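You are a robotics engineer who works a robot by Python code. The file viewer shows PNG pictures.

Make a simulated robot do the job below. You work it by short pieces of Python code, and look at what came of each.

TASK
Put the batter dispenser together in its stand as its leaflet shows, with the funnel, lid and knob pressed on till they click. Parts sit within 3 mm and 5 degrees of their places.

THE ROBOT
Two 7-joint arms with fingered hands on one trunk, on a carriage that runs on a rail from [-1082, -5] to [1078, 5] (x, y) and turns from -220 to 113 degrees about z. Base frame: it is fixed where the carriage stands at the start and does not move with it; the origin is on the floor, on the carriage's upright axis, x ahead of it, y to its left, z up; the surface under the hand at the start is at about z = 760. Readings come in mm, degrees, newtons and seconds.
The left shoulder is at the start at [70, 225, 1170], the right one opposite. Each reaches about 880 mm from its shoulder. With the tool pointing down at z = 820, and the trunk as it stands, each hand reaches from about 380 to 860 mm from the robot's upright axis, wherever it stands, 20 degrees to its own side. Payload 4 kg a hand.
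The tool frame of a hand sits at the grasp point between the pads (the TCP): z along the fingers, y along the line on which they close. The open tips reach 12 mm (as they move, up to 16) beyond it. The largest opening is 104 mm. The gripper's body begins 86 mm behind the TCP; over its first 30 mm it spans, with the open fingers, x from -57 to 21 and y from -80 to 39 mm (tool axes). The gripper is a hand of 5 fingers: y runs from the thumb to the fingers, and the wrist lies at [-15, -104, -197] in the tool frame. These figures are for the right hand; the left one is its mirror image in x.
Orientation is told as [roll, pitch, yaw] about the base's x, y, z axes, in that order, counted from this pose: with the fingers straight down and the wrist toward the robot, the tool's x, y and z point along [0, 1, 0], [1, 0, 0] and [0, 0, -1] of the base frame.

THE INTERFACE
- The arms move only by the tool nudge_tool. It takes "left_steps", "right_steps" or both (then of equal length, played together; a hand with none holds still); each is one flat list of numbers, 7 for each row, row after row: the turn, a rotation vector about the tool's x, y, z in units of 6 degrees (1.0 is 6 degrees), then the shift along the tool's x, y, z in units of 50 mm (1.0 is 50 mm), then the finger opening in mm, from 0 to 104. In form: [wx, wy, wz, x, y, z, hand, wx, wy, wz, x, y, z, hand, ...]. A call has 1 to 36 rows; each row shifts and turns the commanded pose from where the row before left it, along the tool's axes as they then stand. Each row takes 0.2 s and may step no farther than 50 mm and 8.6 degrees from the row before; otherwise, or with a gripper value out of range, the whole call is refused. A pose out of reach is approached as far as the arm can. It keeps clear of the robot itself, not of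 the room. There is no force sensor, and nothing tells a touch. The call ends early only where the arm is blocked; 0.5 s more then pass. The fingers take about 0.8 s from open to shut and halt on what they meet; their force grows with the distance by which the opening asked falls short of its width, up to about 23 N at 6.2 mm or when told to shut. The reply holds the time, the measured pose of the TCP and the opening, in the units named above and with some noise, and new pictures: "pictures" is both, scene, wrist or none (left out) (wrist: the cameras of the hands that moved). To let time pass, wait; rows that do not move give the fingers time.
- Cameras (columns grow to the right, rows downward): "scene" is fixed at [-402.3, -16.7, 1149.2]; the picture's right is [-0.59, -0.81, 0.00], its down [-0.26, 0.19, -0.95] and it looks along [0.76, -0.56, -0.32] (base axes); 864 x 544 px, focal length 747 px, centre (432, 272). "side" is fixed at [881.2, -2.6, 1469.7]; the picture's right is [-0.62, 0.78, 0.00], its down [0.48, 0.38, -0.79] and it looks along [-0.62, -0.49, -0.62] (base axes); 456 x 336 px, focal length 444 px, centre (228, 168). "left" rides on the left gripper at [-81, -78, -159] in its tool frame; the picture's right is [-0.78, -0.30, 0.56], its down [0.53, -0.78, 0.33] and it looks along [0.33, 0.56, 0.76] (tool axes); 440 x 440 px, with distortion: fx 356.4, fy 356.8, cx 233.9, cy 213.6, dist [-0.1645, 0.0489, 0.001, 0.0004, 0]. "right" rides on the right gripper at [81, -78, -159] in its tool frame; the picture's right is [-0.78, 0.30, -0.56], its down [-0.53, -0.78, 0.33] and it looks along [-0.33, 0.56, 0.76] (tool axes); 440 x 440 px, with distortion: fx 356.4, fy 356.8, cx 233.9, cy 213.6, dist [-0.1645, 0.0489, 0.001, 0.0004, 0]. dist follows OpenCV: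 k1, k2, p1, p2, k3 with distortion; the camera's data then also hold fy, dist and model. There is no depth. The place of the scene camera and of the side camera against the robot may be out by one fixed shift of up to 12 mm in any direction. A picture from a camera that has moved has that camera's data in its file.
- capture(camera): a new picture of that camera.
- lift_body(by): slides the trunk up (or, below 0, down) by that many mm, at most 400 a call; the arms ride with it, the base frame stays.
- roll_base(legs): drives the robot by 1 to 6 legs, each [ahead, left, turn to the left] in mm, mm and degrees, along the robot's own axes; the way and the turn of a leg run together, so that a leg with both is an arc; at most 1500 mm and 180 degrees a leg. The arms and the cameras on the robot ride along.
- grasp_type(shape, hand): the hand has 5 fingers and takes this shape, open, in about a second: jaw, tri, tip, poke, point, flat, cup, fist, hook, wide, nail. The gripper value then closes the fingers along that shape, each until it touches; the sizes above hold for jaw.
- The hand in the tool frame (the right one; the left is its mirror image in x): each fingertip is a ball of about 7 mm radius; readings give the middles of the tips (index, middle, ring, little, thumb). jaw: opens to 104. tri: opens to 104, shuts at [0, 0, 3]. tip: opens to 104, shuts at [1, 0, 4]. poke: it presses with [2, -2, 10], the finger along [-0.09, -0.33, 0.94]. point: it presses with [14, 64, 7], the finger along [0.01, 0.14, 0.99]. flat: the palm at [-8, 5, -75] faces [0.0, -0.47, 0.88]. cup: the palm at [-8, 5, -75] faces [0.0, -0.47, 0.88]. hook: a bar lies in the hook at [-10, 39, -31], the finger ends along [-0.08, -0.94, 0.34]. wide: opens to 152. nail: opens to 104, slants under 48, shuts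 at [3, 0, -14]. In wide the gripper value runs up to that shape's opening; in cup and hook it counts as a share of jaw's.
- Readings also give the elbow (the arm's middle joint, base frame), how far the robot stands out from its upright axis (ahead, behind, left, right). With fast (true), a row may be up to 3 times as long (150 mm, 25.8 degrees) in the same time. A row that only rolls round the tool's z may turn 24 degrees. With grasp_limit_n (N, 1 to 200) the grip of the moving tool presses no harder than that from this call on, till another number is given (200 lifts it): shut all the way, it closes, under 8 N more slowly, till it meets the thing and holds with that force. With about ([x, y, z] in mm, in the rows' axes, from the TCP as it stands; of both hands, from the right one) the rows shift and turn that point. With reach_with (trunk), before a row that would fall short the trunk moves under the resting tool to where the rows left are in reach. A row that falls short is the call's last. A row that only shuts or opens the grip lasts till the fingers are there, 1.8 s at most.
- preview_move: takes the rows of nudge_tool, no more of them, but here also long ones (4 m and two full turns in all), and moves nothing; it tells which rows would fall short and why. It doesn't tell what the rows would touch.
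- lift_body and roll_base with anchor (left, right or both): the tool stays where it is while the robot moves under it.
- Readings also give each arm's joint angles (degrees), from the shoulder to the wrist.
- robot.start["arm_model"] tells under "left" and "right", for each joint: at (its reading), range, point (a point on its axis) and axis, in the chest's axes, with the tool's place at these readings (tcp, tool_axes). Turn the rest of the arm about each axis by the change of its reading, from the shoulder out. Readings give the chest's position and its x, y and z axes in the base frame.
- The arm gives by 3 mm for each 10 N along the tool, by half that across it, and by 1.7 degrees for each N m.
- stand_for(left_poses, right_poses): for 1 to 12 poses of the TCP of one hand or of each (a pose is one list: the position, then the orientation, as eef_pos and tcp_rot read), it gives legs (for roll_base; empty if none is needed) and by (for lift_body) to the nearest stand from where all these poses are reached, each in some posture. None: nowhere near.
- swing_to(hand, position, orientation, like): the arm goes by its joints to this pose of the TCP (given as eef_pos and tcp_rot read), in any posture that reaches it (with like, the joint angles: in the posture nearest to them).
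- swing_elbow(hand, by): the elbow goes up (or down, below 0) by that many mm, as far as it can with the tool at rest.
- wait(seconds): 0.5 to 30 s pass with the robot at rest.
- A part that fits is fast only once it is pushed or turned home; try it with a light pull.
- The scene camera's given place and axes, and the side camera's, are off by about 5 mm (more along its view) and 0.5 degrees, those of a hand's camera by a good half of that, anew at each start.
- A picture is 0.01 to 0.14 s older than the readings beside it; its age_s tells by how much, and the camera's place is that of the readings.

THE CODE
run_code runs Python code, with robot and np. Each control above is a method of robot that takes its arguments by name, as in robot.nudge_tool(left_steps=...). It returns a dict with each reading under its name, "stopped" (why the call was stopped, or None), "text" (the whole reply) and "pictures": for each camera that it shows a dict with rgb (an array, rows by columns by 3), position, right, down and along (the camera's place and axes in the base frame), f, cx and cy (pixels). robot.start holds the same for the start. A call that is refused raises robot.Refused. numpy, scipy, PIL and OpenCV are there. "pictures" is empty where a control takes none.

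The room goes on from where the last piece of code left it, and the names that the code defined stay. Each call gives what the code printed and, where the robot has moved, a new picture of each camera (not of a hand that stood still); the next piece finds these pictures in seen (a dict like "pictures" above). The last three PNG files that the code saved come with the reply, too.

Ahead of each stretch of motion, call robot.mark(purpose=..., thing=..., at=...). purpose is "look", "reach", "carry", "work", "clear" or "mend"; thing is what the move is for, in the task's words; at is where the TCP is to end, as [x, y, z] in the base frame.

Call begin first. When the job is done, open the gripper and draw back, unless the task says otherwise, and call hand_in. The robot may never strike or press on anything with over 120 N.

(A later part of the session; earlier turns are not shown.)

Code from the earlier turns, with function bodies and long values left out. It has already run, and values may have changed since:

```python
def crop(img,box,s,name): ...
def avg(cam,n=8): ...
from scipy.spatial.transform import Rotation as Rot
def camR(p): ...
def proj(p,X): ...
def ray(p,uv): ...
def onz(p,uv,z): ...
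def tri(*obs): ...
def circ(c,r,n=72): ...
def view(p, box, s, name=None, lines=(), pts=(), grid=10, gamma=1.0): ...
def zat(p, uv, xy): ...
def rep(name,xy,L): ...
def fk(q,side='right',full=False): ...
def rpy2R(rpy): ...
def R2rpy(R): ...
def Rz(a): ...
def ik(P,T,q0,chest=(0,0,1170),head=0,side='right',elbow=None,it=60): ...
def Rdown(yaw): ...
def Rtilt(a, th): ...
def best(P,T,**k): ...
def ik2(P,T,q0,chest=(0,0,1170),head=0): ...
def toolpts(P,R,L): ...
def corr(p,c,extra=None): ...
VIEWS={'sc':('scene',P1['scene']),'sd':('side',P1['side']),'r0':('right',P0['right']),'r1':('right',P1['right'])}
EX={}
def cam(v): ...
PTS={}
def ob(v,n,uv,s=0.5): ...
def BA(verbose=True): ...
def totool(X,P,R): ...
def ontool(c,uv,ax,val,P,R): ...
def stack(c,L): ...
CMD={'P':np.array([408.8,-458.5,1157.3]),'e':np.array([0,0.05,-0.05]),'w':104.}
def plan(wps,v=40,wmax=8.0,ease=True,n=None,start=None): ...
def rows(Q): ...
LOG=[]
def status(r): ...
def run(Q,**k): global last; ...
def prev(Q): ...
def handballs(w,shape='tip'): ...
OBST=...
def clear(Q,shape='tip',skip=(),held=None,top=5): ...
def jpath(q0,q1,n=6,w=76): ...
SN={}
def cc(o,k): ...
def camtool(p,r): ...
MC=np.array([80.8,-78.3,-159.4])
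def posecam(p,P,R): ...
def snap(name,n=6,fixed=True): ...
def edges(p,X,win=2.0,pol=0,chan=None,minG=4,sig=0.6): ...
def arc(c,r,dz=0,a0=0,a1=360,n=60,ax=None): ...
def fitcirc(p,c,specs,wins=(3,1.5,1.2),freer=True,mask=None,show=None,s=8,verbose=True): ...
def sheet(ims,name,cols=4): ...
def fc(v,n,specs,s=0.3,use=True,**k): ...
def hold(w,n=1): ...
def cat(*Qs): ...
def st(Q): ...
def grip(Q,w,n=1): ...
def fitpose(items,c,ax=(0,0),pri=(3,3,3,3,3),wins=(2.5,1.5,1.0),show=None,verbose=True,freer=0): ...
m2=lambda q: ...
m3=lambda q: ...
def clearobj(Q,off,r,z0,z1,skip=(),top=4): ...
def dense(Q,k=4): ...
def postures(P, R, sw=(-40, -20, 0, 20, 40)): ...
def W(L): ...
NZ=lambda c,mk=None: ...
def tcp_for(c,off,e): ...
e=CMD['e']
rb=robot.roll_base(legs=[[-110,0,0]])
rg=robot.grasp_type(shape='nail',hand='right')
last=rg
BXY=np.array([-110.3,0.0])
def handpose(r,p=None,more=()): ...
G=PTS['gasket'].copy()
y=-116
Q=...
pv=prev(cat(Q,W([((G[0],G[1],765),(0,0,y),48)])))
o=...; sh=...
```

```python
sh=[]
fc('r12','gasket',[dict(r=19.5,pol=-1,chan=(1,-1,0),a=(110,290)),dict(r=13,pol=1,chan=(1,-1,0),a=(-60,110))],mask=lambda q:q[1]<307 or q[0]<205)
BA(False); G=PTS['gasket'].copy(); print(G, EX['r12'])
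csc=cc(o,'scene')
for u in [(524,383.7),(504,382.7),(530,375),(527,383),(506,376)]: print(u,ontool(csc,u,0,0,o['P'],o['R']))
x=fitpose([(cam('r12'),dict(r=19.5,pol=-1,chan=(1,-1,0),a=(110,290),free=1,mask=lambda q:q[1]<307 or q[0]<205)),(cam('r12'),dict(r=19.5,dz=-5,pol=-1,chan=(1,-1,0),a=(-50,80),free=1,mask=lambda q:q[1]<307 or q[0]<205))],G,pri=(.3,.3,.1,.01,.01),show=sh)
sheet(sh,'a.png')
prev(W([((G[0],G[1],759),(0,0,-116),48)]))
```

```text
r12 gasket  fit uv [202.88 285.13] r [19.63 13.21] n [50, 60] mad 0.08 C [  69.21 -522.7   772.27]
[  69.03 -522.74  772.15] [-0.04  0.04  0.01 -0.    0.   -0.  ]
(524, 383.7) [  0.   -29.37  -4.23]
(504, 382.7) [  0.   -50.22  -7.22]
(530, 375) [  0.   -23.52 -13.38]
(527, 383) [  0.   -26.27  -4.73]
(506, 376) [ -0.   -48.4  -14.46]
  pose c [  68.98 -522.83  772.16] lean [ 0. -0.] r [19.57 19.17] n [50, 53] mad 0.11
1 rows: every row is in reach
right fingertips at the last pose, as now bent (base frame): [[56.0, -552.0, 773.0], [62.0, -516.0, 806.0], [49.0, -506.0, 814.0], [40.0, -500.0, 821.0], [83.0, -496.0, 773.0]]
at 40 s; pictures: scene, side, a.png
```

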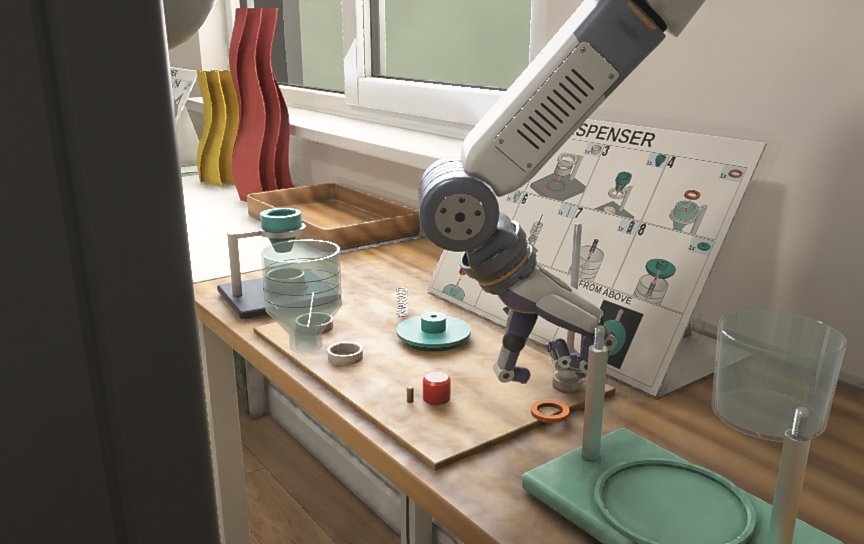

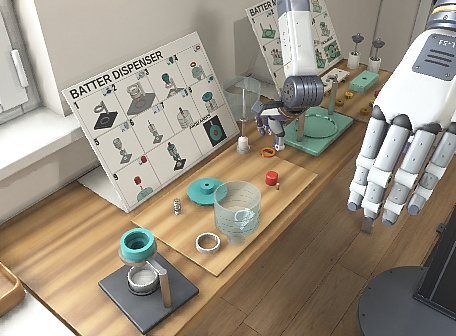

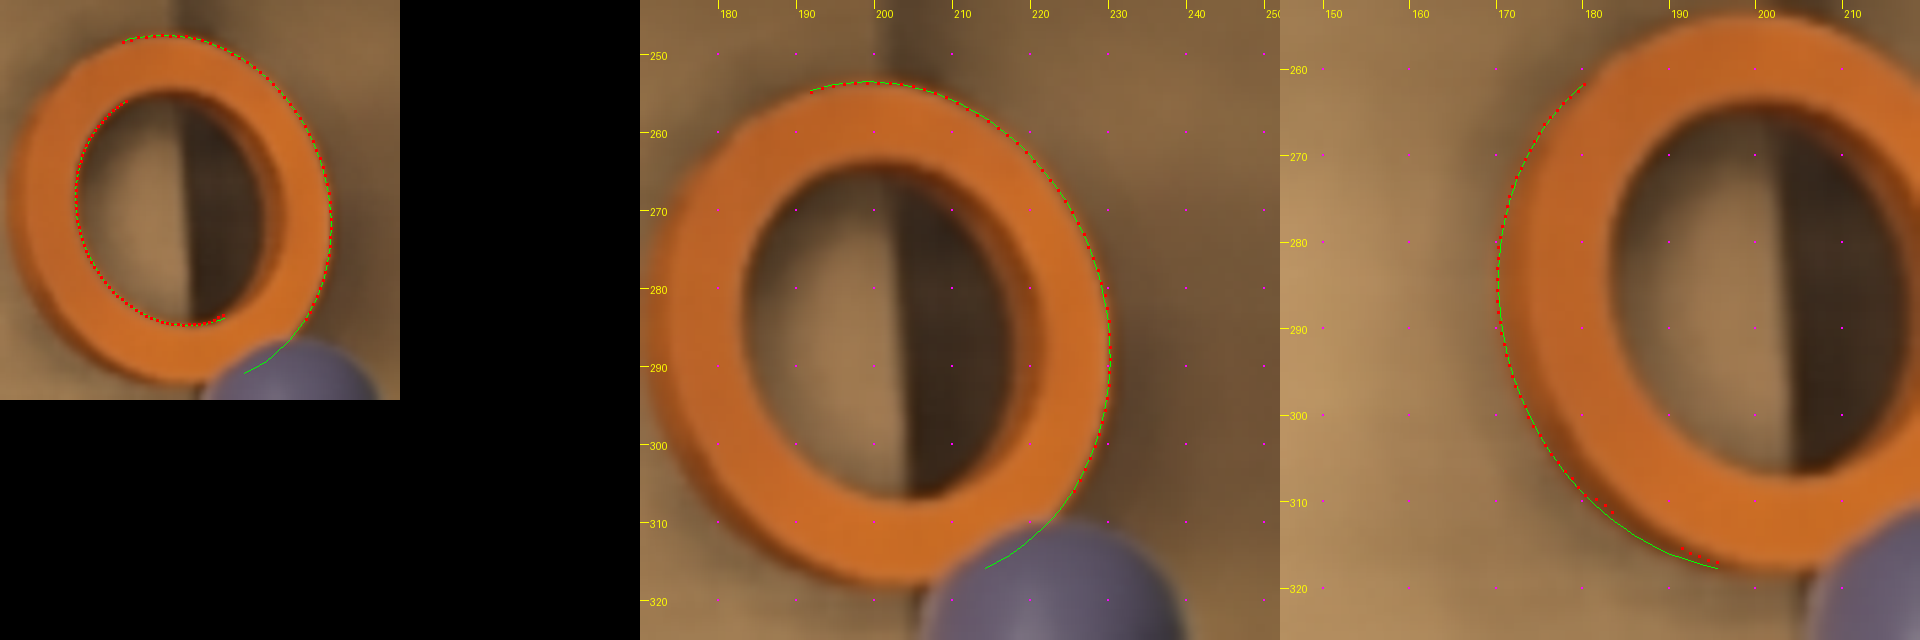

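```python
e=CMD['e']; T=np.array([68.6,-522.1,761.5])
Q=W([(T+[0,0,32],e,48),(T+[0,0,20],e,48),(T+[0,0,9],e,48),(T+[0,0,3],e,48),(T,e,48)])
r=run(Q); o=snap('r13')
tp=toolpts(o['P'],o['R'],r['right_fingertips']); LL=stack(G,[(19.5,G[2]),(13,G[2])])
view(cam('r13'),(170,180,320,370),6,'a.png',lines=LL,pts=tp)
view(cc(o,'scene'),(485,360,615,440),10,'b.png',lines=LL,pts=tp)
```

```text
t 41.9 stopped None pos [68.1, -523.1, 761.7] rot [0.2, 0.1, -116.1] err [-0.5 -1.   0.2] w 47.3 q [-10.9, 74.6, -51.8, 105.1, 30.5, -75.7, 167.4] chest [-110.5, 1.0, 1317.9]
   tips [[0.8, 31.3, -13.4], [-9.1, -3.7, -47.6], [-25.0, -7.2, -55.0], [-35.5, -8.0, -61.6], [0.8, -31.7, -14.6]]
r13 hand [  68.68 -522.34  761.41] [   0.22    0.16 -116.11] minus cmd [ 0.08 -0.24 -0.09]
at 42 s; pictures: scene, right, side, a.png, b.png
```

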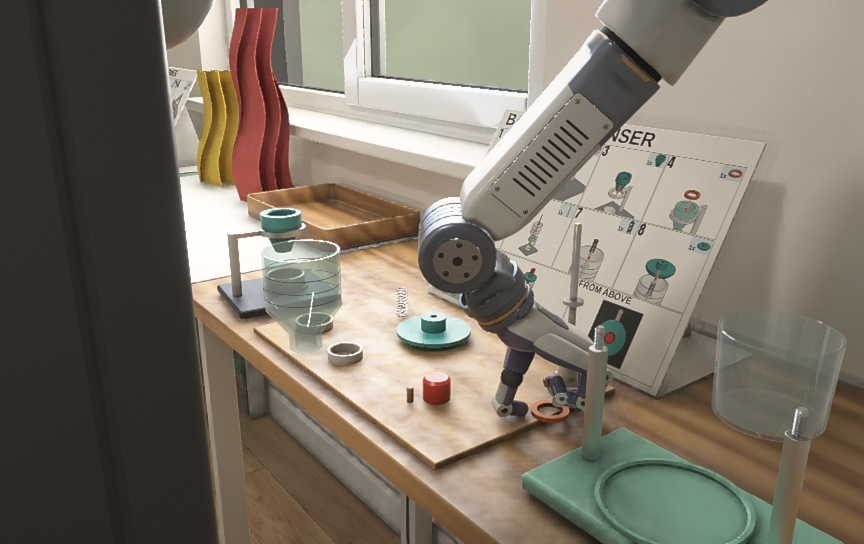

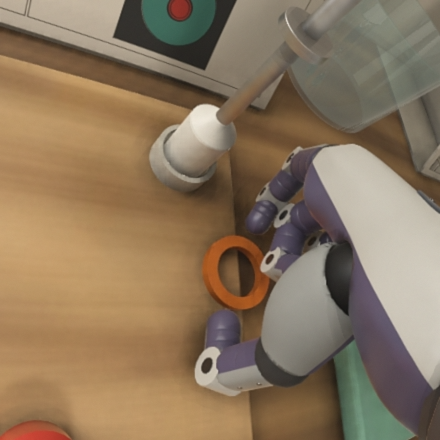

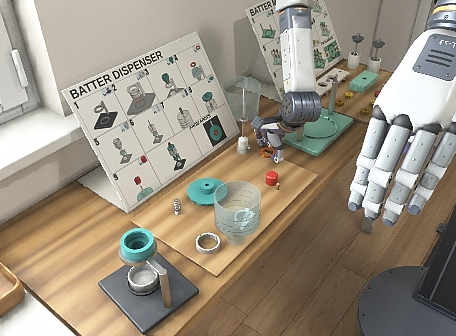

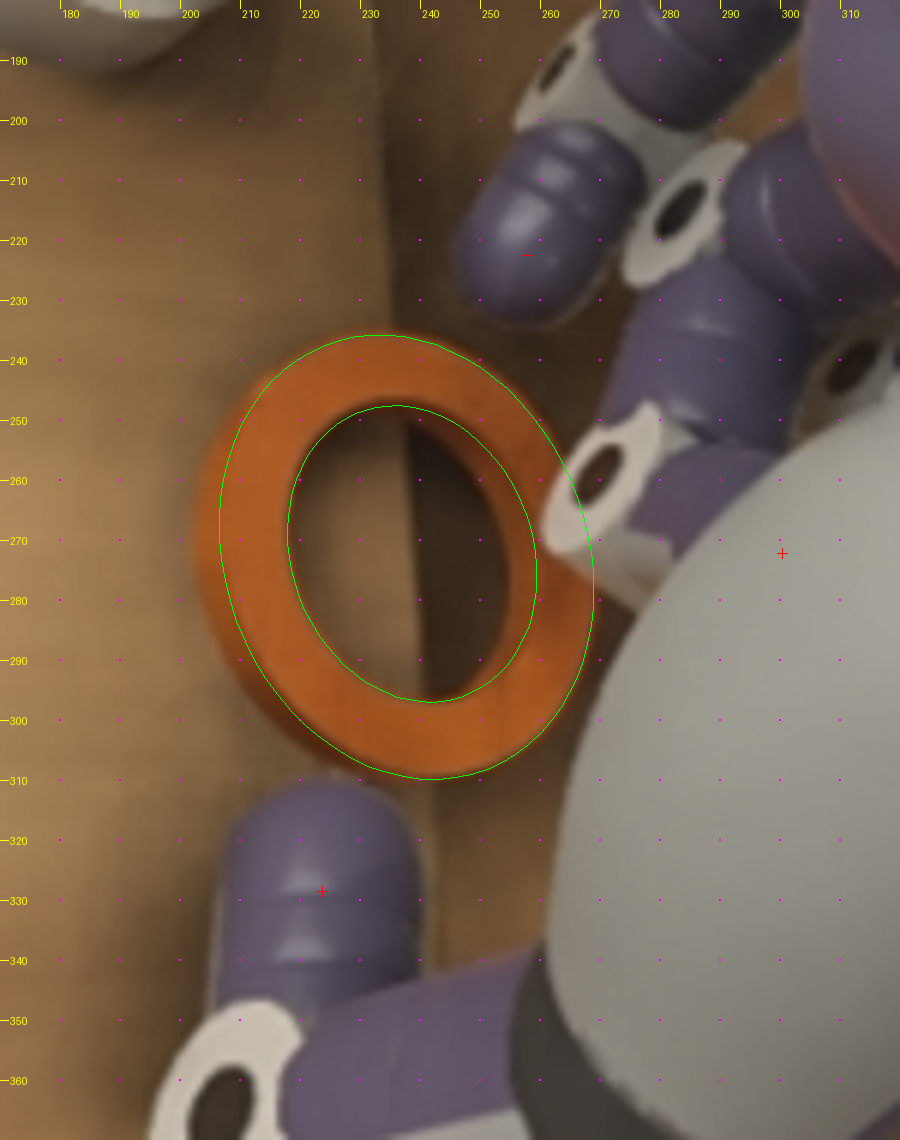

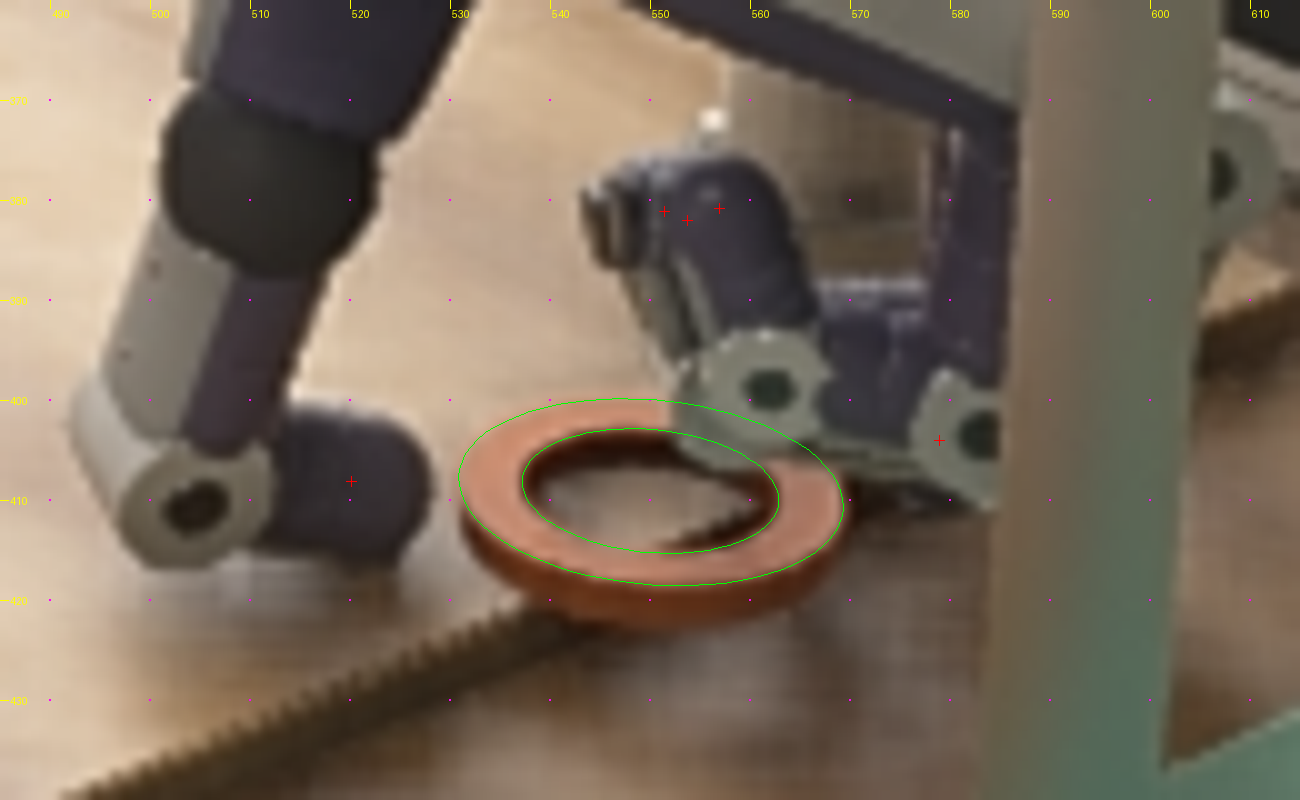

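```python
r=run(hold(0),grasp_limit_n=5); o=snap('r14')
tp=toolpts(o['P'],o['R'],r['right_fingertips']); LL=stack(G,[(19.5,G[2]),(13,G[2])])
view(cam('r14'),(170,180,320,370),6,'a.png',lines=LL,pts=tp)
view(cc(o,'scene'),(485,360,615,440),10,'b.png',lines=LL,pts=tp)
```

```text
t 43.2 stopped None pos [67.9, -523.1, 761.4] rot [0.2, 0.1, -116.1] err [-0.7 -1.  -0.1] w 33.4 q [-10.9, 74.6, -51.8, 105.1, 30.4, -75.8, 167.4] chest [-110.5, 0.8, 1317.9]
   tips [[1.8, 23.6, -14.1], [-9.6, -4.5, -52.5], [-25.3, -6.9, -60.3], [-35.8, -7.6, -65.9], [1.9, -25.4, -14.3]]
r14 hand [  68.58 -522.51  761.28] [   0.24    0.1  -116.08] minus cmd [-0.02 -0.41 -0.22]
at 43 s; pictures: scene, right, side, a.png, b.png
```

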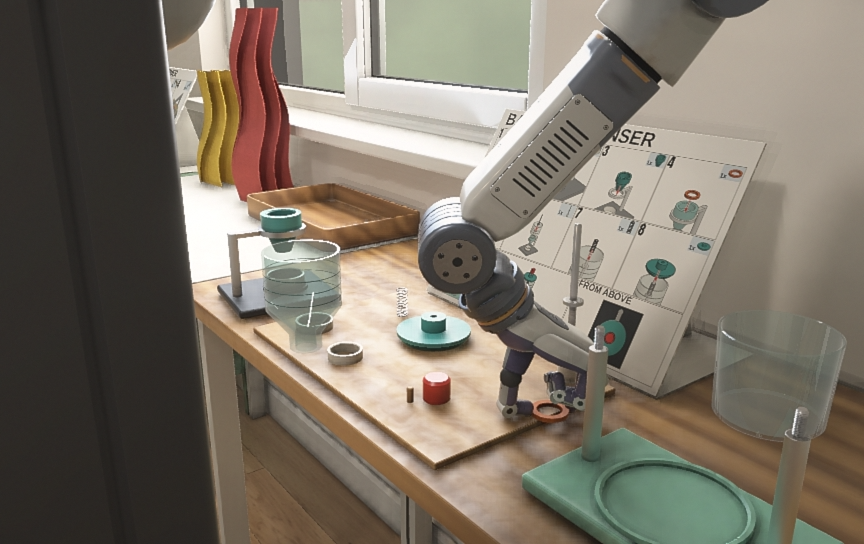

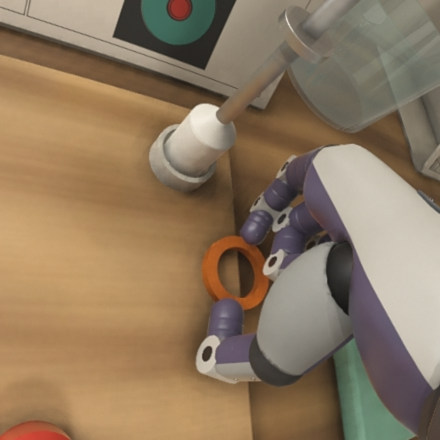

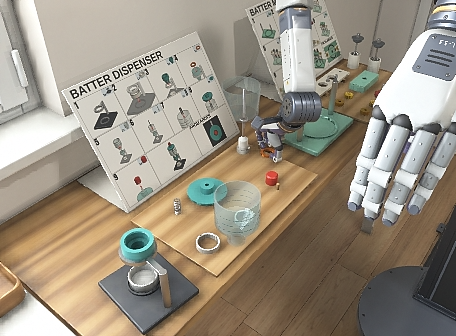

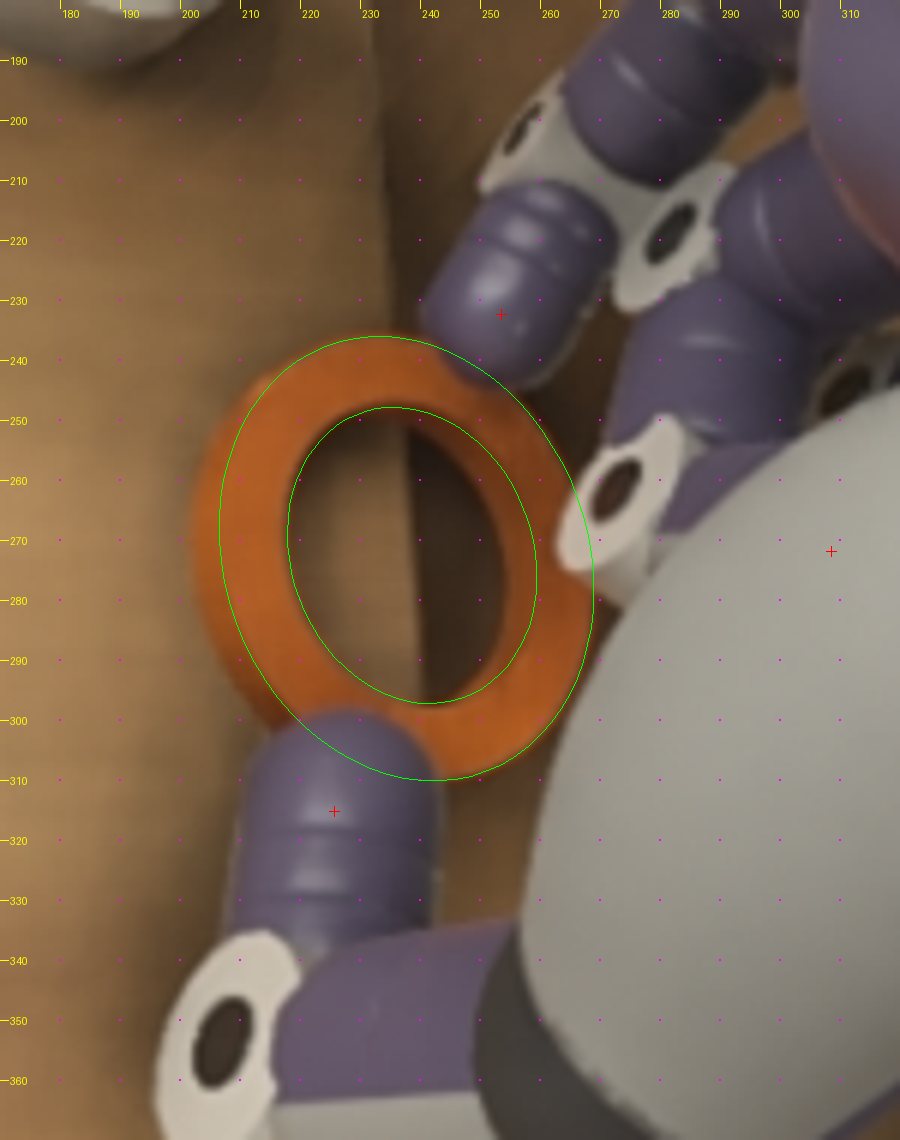

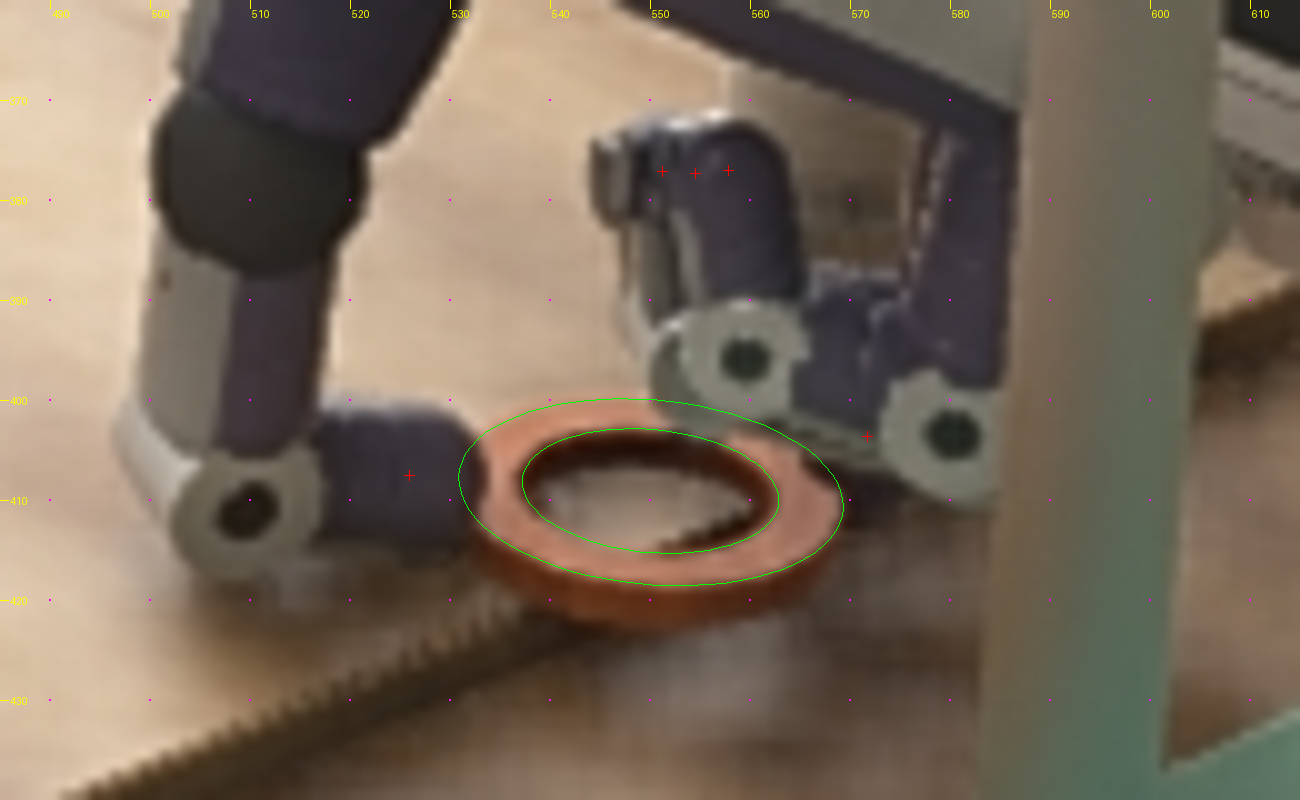

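```python
robot.mark(purpose='carry',thing='gasket',at=[563,-466,884])
e=CMD['e']; T=CMD['P'].copy()
Q=W([(T+[0,0,z],e,0) for z in (5,13,21,29)])
r=run(Q); o=snap('r15'); sh=[]
goff=totool(G,SN['r14']['P'],SN['r14']['R']); print(goff)
gw=o['P']+o['R']@goff; LL=stack(gw,[(19.5,gw[2]),(13,gw[2])])
view(cam('r15'),(170,180,320,370),6,'a.png',lines=LL)
view(cc(o,'scene'),(485,340,615,440),10,'b.png',lines=LL)
```

```text
t 44.5 stopped None pos [69.1, -522.3, 790.3] rot [0.3, 0.1, -116.1] err [ 0.5 -0.2 -0.2] w 33.1 q [-11.9, 79.5, -50.9, 110.5, 32.7, -76.5, 169.1] chest [-110.4, 0.7, 1317.8]
   tips [[2.4, 22.8, -13.0], [-8.8, -2.2, -56.9], [-25.0, -5.7, -65.1], [-36.6, -5.8, -69.0], [1.9, -25.4, -14.3]]
r15 hand [  68.87 -522.38  790.09] [   0.33    0.1  -116.1 ] minus cmd [ 0.27 -0.28 -0.41]
[  0.56  -0.01 -10.87]
at 44 s; pictures: scene, right, side, a.png, b.png
```

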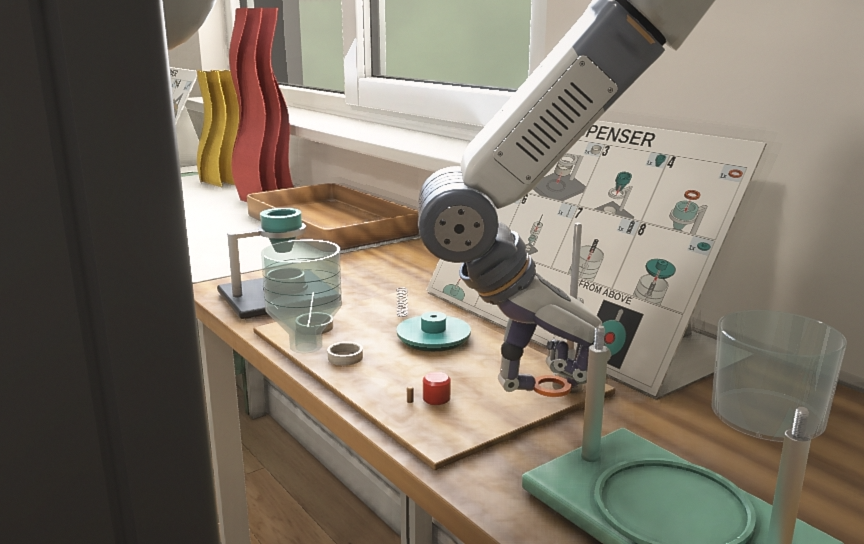

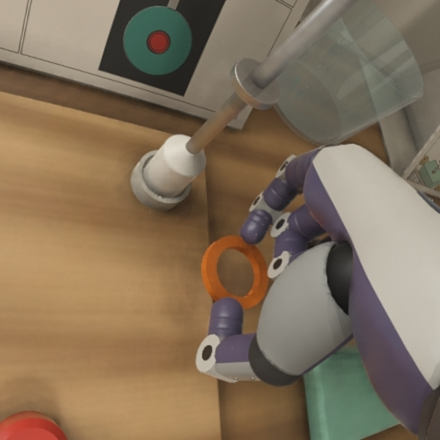

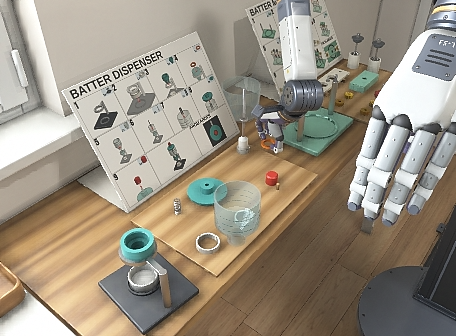

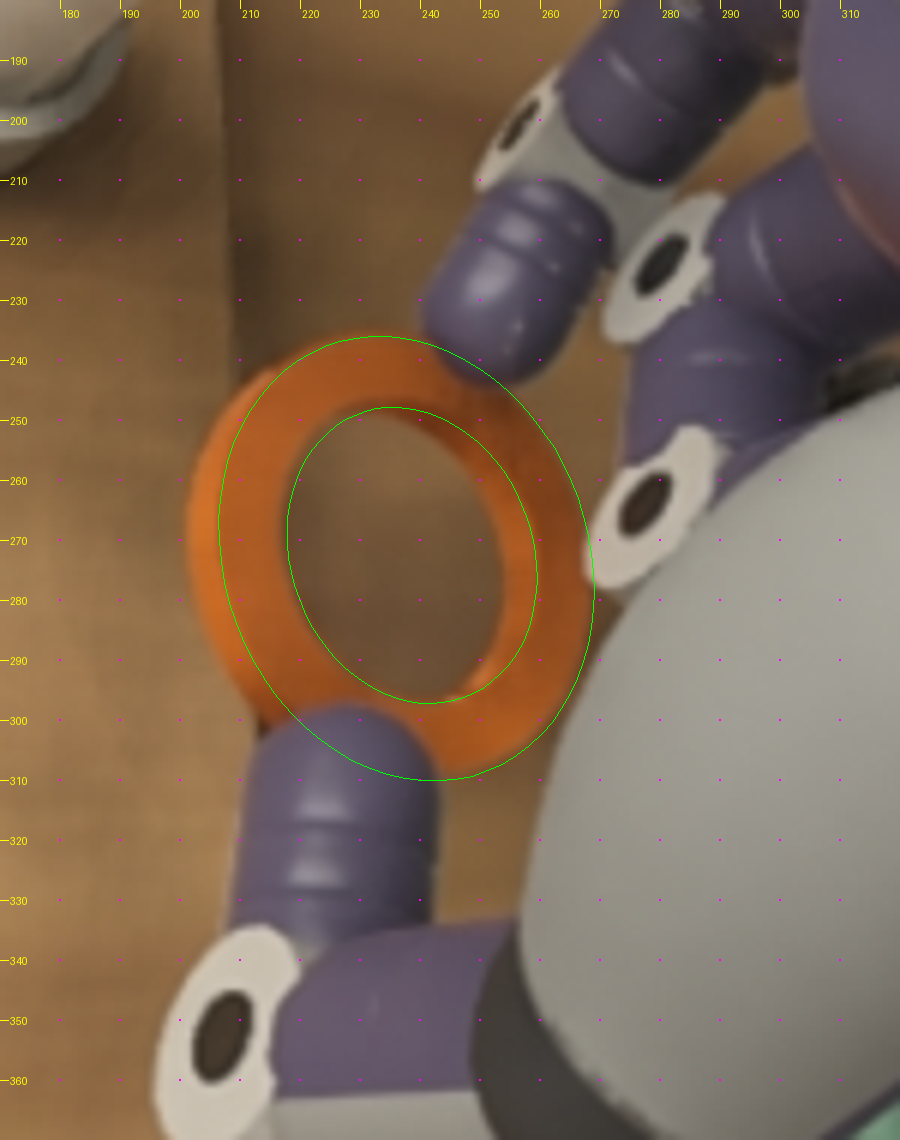

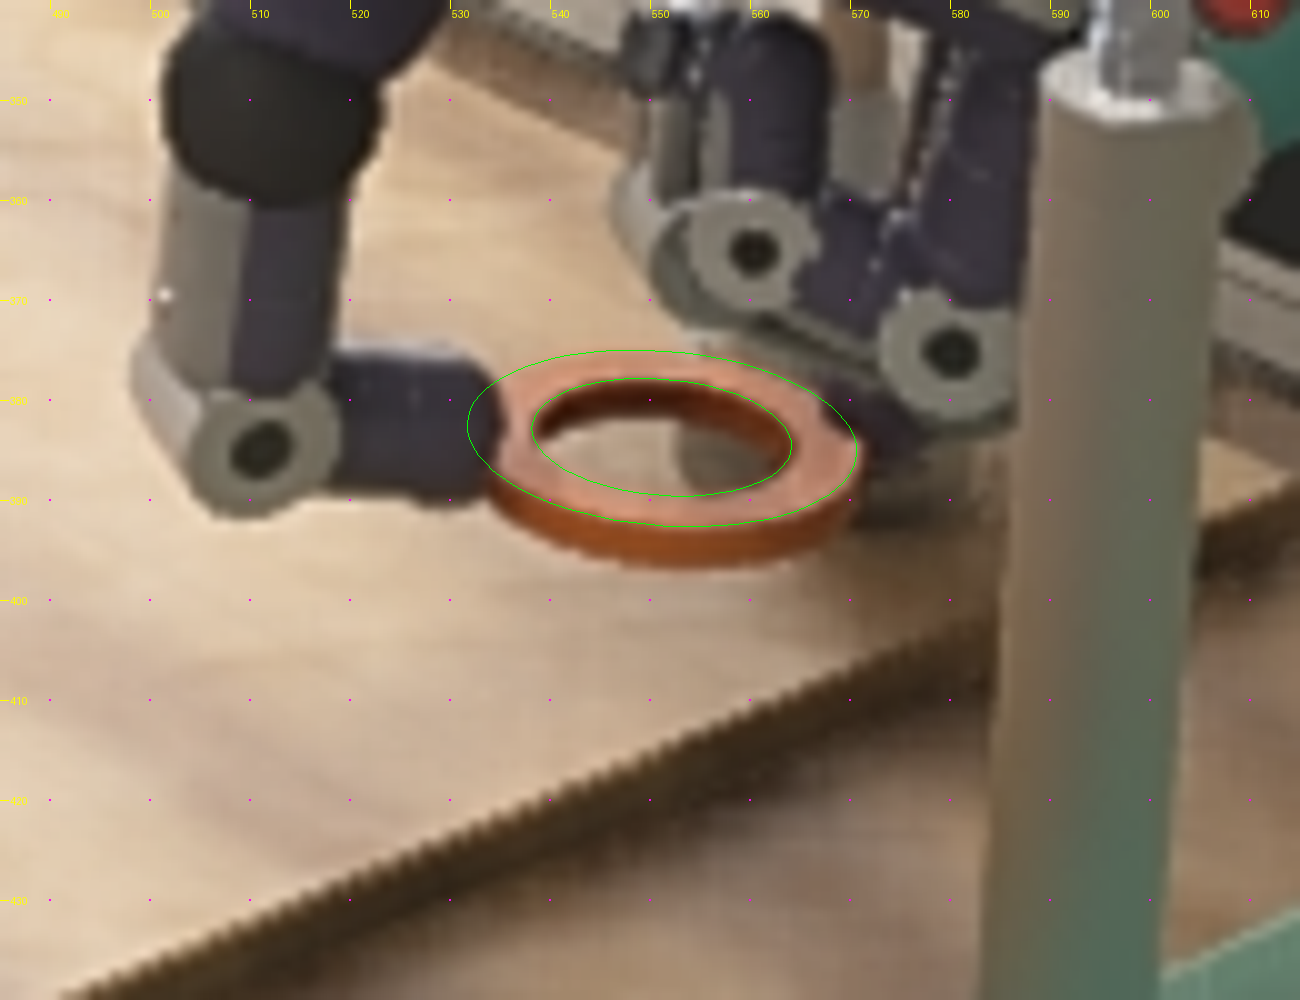

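```python
OBST.pop('gasket'); NA=PTS['noz2'].copy(); goff=goff+[0.4,0.1,0]
e=(0,0,-35); T=tcp_for((NA[0],NA[1],NA[2]+5),goff,e); print(T)
Q=plan([((80,-508,850),(0,0,-114),0),((165,-490,905),(0,0,-95),0),((340,-495,935),(0,0,-62),0),((510,-476,925),(0,0,-38),0),(T+[-0.3,0,7],e,0)],v=40)
clear(dense(Q),held=40,top=6); pv=prev(Q)
GK=lambda c,mk=None:[(c,dict(r=19.55,pol=-1,chan=(1,-1,0),a=(-150,-60),mask=mk)),(c,dict(r=13.2,pol=1,chan=(1,-1,0),a=(20,190),mask=mk)),(c,dict(r=19.3,dz=-4.8,pol=-1,chan=(1,-1,0),a=(30,125),mask=mk)),(c,dict(r=13.2,dz=-4.8,pol=1,chan=(1,-1,0),a=(-140,-20),mask=mk))]
if 'every row' in pv['text']:
    r=run(Q); o=snap('r16'); sh=[]
    gw=o['P']+o['R']@goff; LL=stack(gw,[(19.5,gw[2]),(13,gw[2]),(19.5,gw[2]-4.8)])+[(L,(255,255,0)) for L in stack(NA,[(28.8,NA[2]),(21.7,NA[2])])]
    view(cam('r16'),(160,200,310,350),7,'a.png',lines=LL)
    sheet([view(cc(o,'scene'),(250,175,315,240),11,None,lines=LL), view(cc(o,'side'),(105,205,170,270),11,None,lines=LL)],'b.png')
```

```text
[ 562.53 -467.08  882.7 ]
clear [('nozzle', (-11.8, 67)), ('sring', (9.2, 67)), ('table', (20.3, 0)), ('collar', (25.9, 0)), ('sarm', (28.1, 67)), ('plug', (30.2, 0))]
17 rows: every row is in reach
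right fingertips at the last pose, as now bent (base frame): [[582.0, -479.0, 902.0], [554.0, -473.0, 946.0], [543.0, -485.0, 953.0], [536.0, -494.0, 958.0], [543.0, -452.0, 904.0]]
t 48.4 stopped None pos [561.9, -465.6, 888.1] rot [-0.3, 0.3, -34.8] err [-0.33  1.48 -1.6 ] w 32.5 q [44.5, 41.7, -45.7, 59.6, 28.5, -56.7, 52.5] chest [-111.5, -0.3, 1318.5]
   tips [[2.4, 22.8, -13.0], [-8.8, -2.2, -56.9], [-25.0, -5.7, -65.1], [-36.6, -5.8, -69.0], [1.9, -25.4, -14.3]]
r16 hand [ 561.64 -465.77  887.75] [ -0.3    0.32 -34.79] minus cmd [-0.59  1.31 -1.95]
at 48 s; pictures: scene, right, side, a.png, b.png
```

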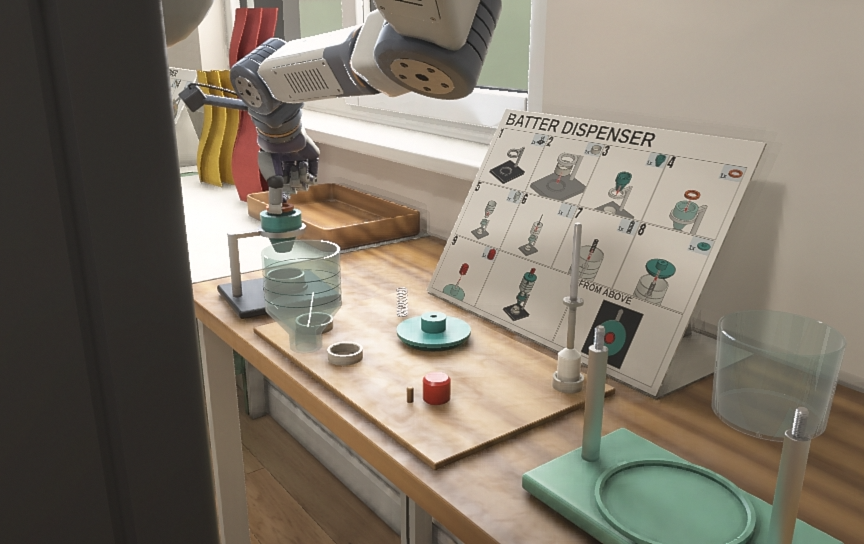

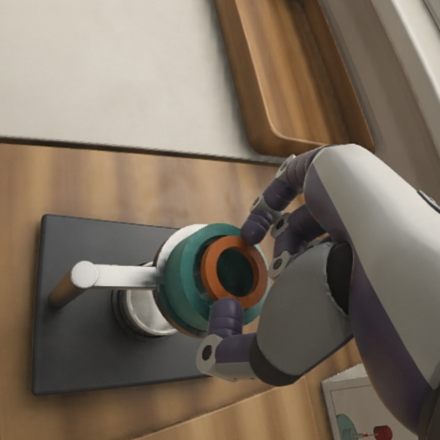

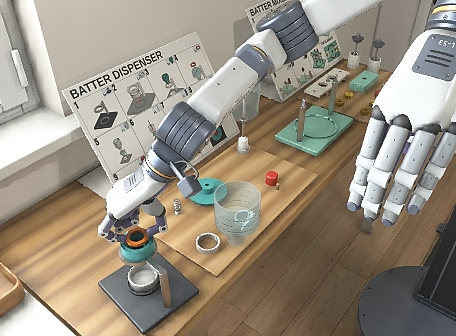

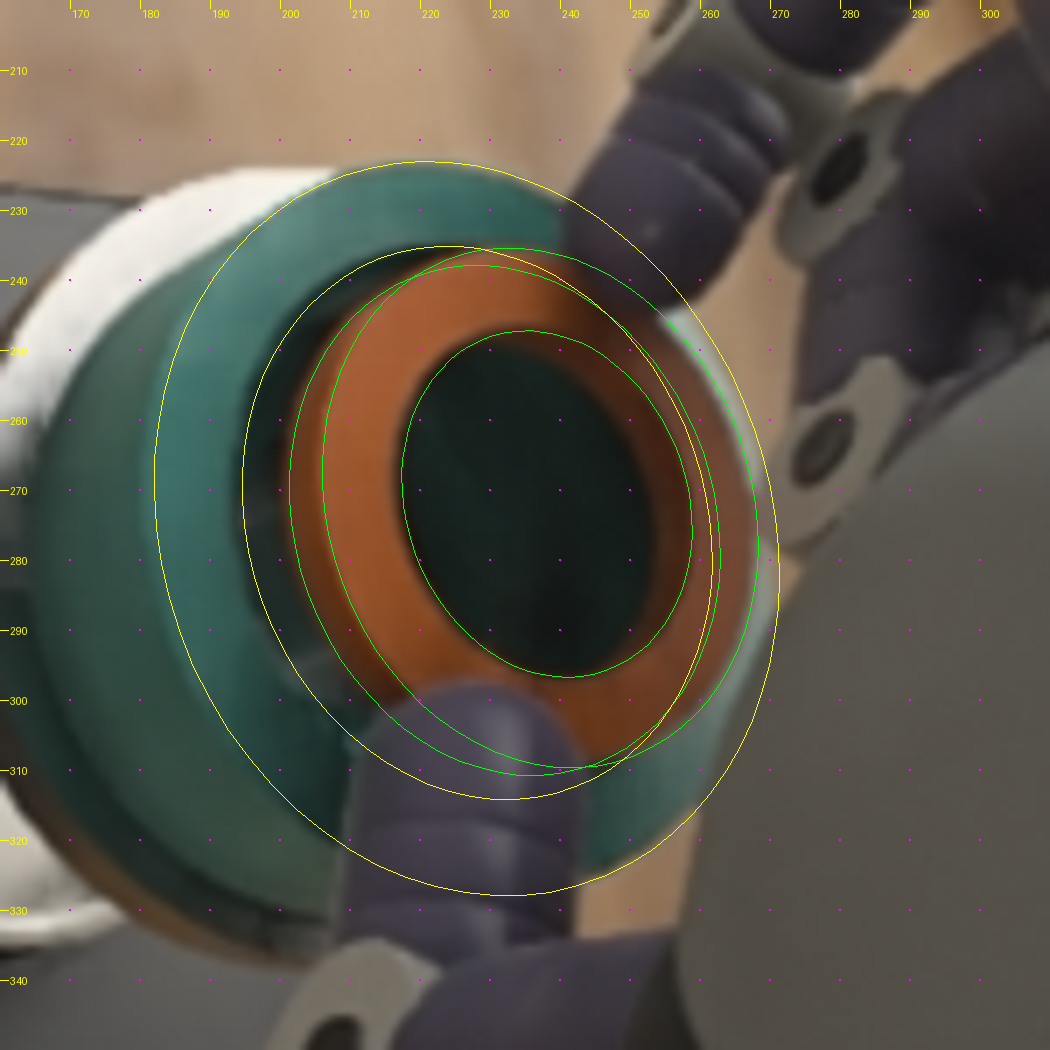

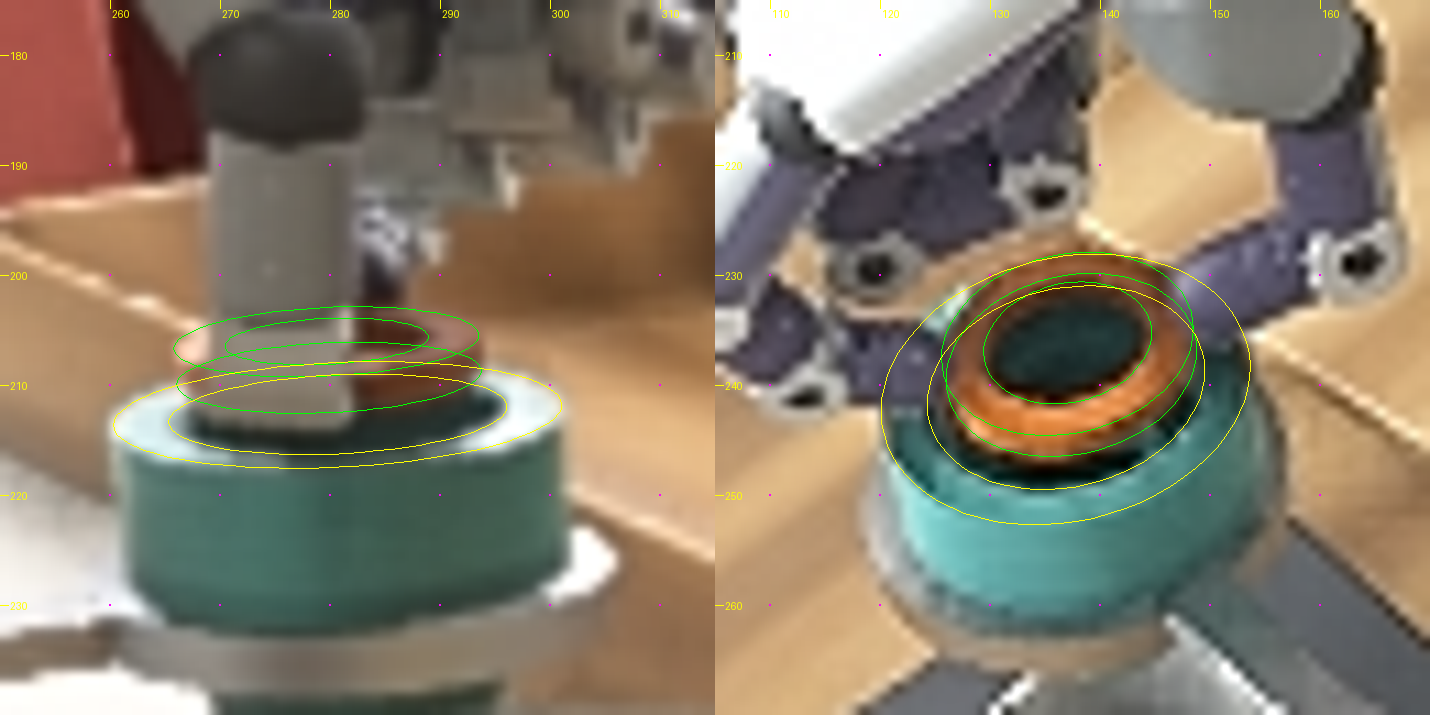

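```python
sh=[]; c=cam('r16'); mg=lambda q:not(208<q[0]<246 and q[1]>294) and not (q[0]>236 and q[1]<250)
xg=fitpose(GK(c,mg),gw,pri=(3,3,.01,2,2),show=sh)
xn=fitpose([(c,dict(r=28.6,pol=-1,chan=(-1,1,0),a=(-25,20))),(c,dict(r=29.1,pol=-1,a=(50,140),mask=mg)),(c,dict(r=21.7,pol=1,a=(-10,130),mask=mg))],NA,pri=(3,3,.01,.01,.01),show=sh)
print('nozzle - gasket',xn[:3]-xg[:3]); sheet(sh,'a.png')
```

```text
pose c [ 562.47 -464.51  898.62] lean [ 1.75 -0.64] r [19.52 13.13 19.32 13.51] n [60, 45, 54, 60] mad 0.11
  pose c [ 563.23 -465.67  888.57] lean [ 0. -0.] r [28.59 29.07 21.8 ] n [60, 42, 55] mad 0.20
nozzle - gasket [  0.76  -1.17 -10.05]
at 48 s; pictures: a.png
```

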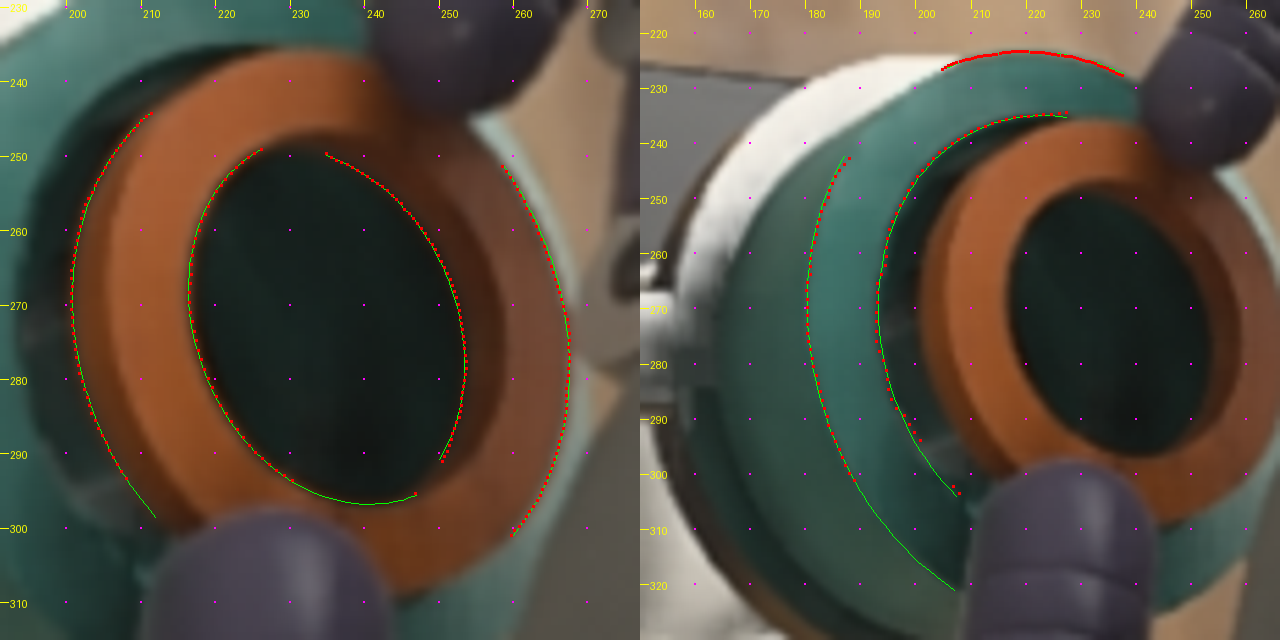

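```python
def settle(t=0.6):
    global last
    last=robot.wait(seconds=t); status(last)
def gaskoffset(name):
    o=snap(name,fixed=False); c=cam(name); gw=o['P']+o['R']@goff
    xg=fitpose(GK(c,mg),gw,pri=(3,3,.01,2,2))
    xn=fitpose([(c,dict(r=28.6,pol=-1,chan=(-1,1,0),a=(-25,20))),(c,dict(r=29.1,pol=-1,a=(50,140),mask=mg)),(c,dict(r=21.7,pol=1,a=(-10,130),mask=mg))],NA,pri=(3,3,.01,.01,.01))
    d=xn[:3]-xg[:3]; print('nozzle - gasket',d); return d
settle(); d=gaskoffset('r17')
```

```text
t 49.0 stopped None pos [561.4, -465.7, 888.0] rot [-0.3, 0.2, -34.9] err [-0.83  1.38 -1.7 ] w 32.5 q [44.4, 41.8, -45.7, 59.7, 28.3, -56.6, 52.7] chest [-111.7, -0.4, 1318.5]
   tips [[2.4, 22.8, -13.0], [-8.8, -2.2, -56.9], [-25.0, -5.7, -65.1], [-36.6, -5.8, -69.0], [1.9, -25.4, -14.3]]
r17 hand [ 561.35 -466.08  887.66] [ -0.32   0.18 -34.87] minus cmd [-0.88  1.01 -2.04]
  pose c [ 562.16 -464.8   898.52] lean [ 1.64 -0.5 ] r [19.52 13.11 19.32 13.5 ] n [60, 46, 54, 60] mad 0.11
  pose c [ 563.45 -465.91  888.57] lean [ 0. -0.] r [28.6  29.04 21.81] n [60, 43, 55] mad 0.11
nozzle - gasket [ 1.29 -1.12 -9.96]
at 49 s; pictures: scene, side
```

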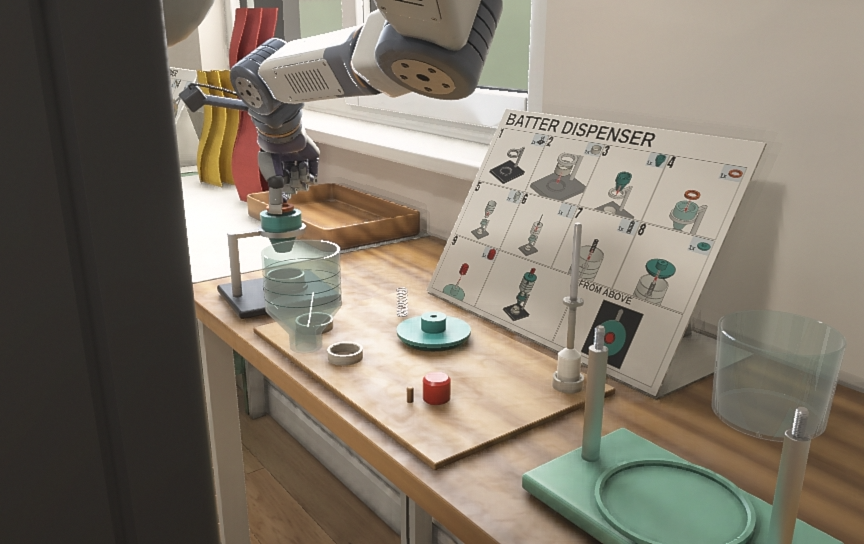

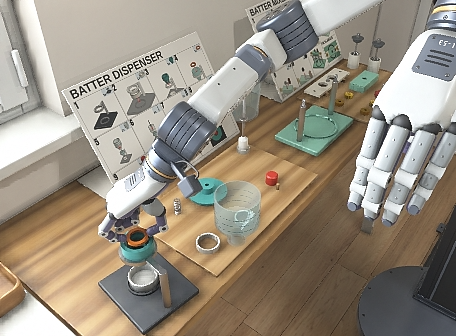

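```python
e=CMD['e']; T=CMD['P']+[1.3,-1.1,-5.0]
r=run(W([(T+[0,0,2.5],e,0),(T,e,0)])); d=gaskoffset('r18')
view(cam('r18'),(160,200,310,350),7,'a.png',gamma=.7)
```

```text
t 49.8 stopped None pos [562.6, -467.2, 883.3] rot [-0.3, 0.2, -34.9] err [-0.93  0.98 -1.4 ] w 32.5 q [44.5, 41.2, -45.7, 58.3, 28.2, -55.7, 52.3] chest [-111.9, -0.4, 1318.5]
   tips [[2.4, 22.8, -13.0], [-8.8, -2.2, -56.9], [-25.0, -5.7, -65.1], [-36.6, -5.8, -69.0], [1.9, -25.4, -14.3]]
r18 hand [ 562.46 -467.44  883.2 ] [ -0.3    0.18 -34.86] minus cmd [-1.07  0.74 -1.5 ]
  pose c [ 563.29 -466.3   894.07] lean [1.27 0.05] r [19.49 13.17 19.31 13.25] n [60, 46, 49, 60] mad 0.10
  pose c [ 563.43 -465.97  888.57] lean [-0. -0.] r [28.6  29.03 21.81] n [60, 47, 58] mad 0.10
nozzle - gasket [ 0.14  0.33 -5.5 ]
at 50 s; pictures: scene, right, side, a.png
```

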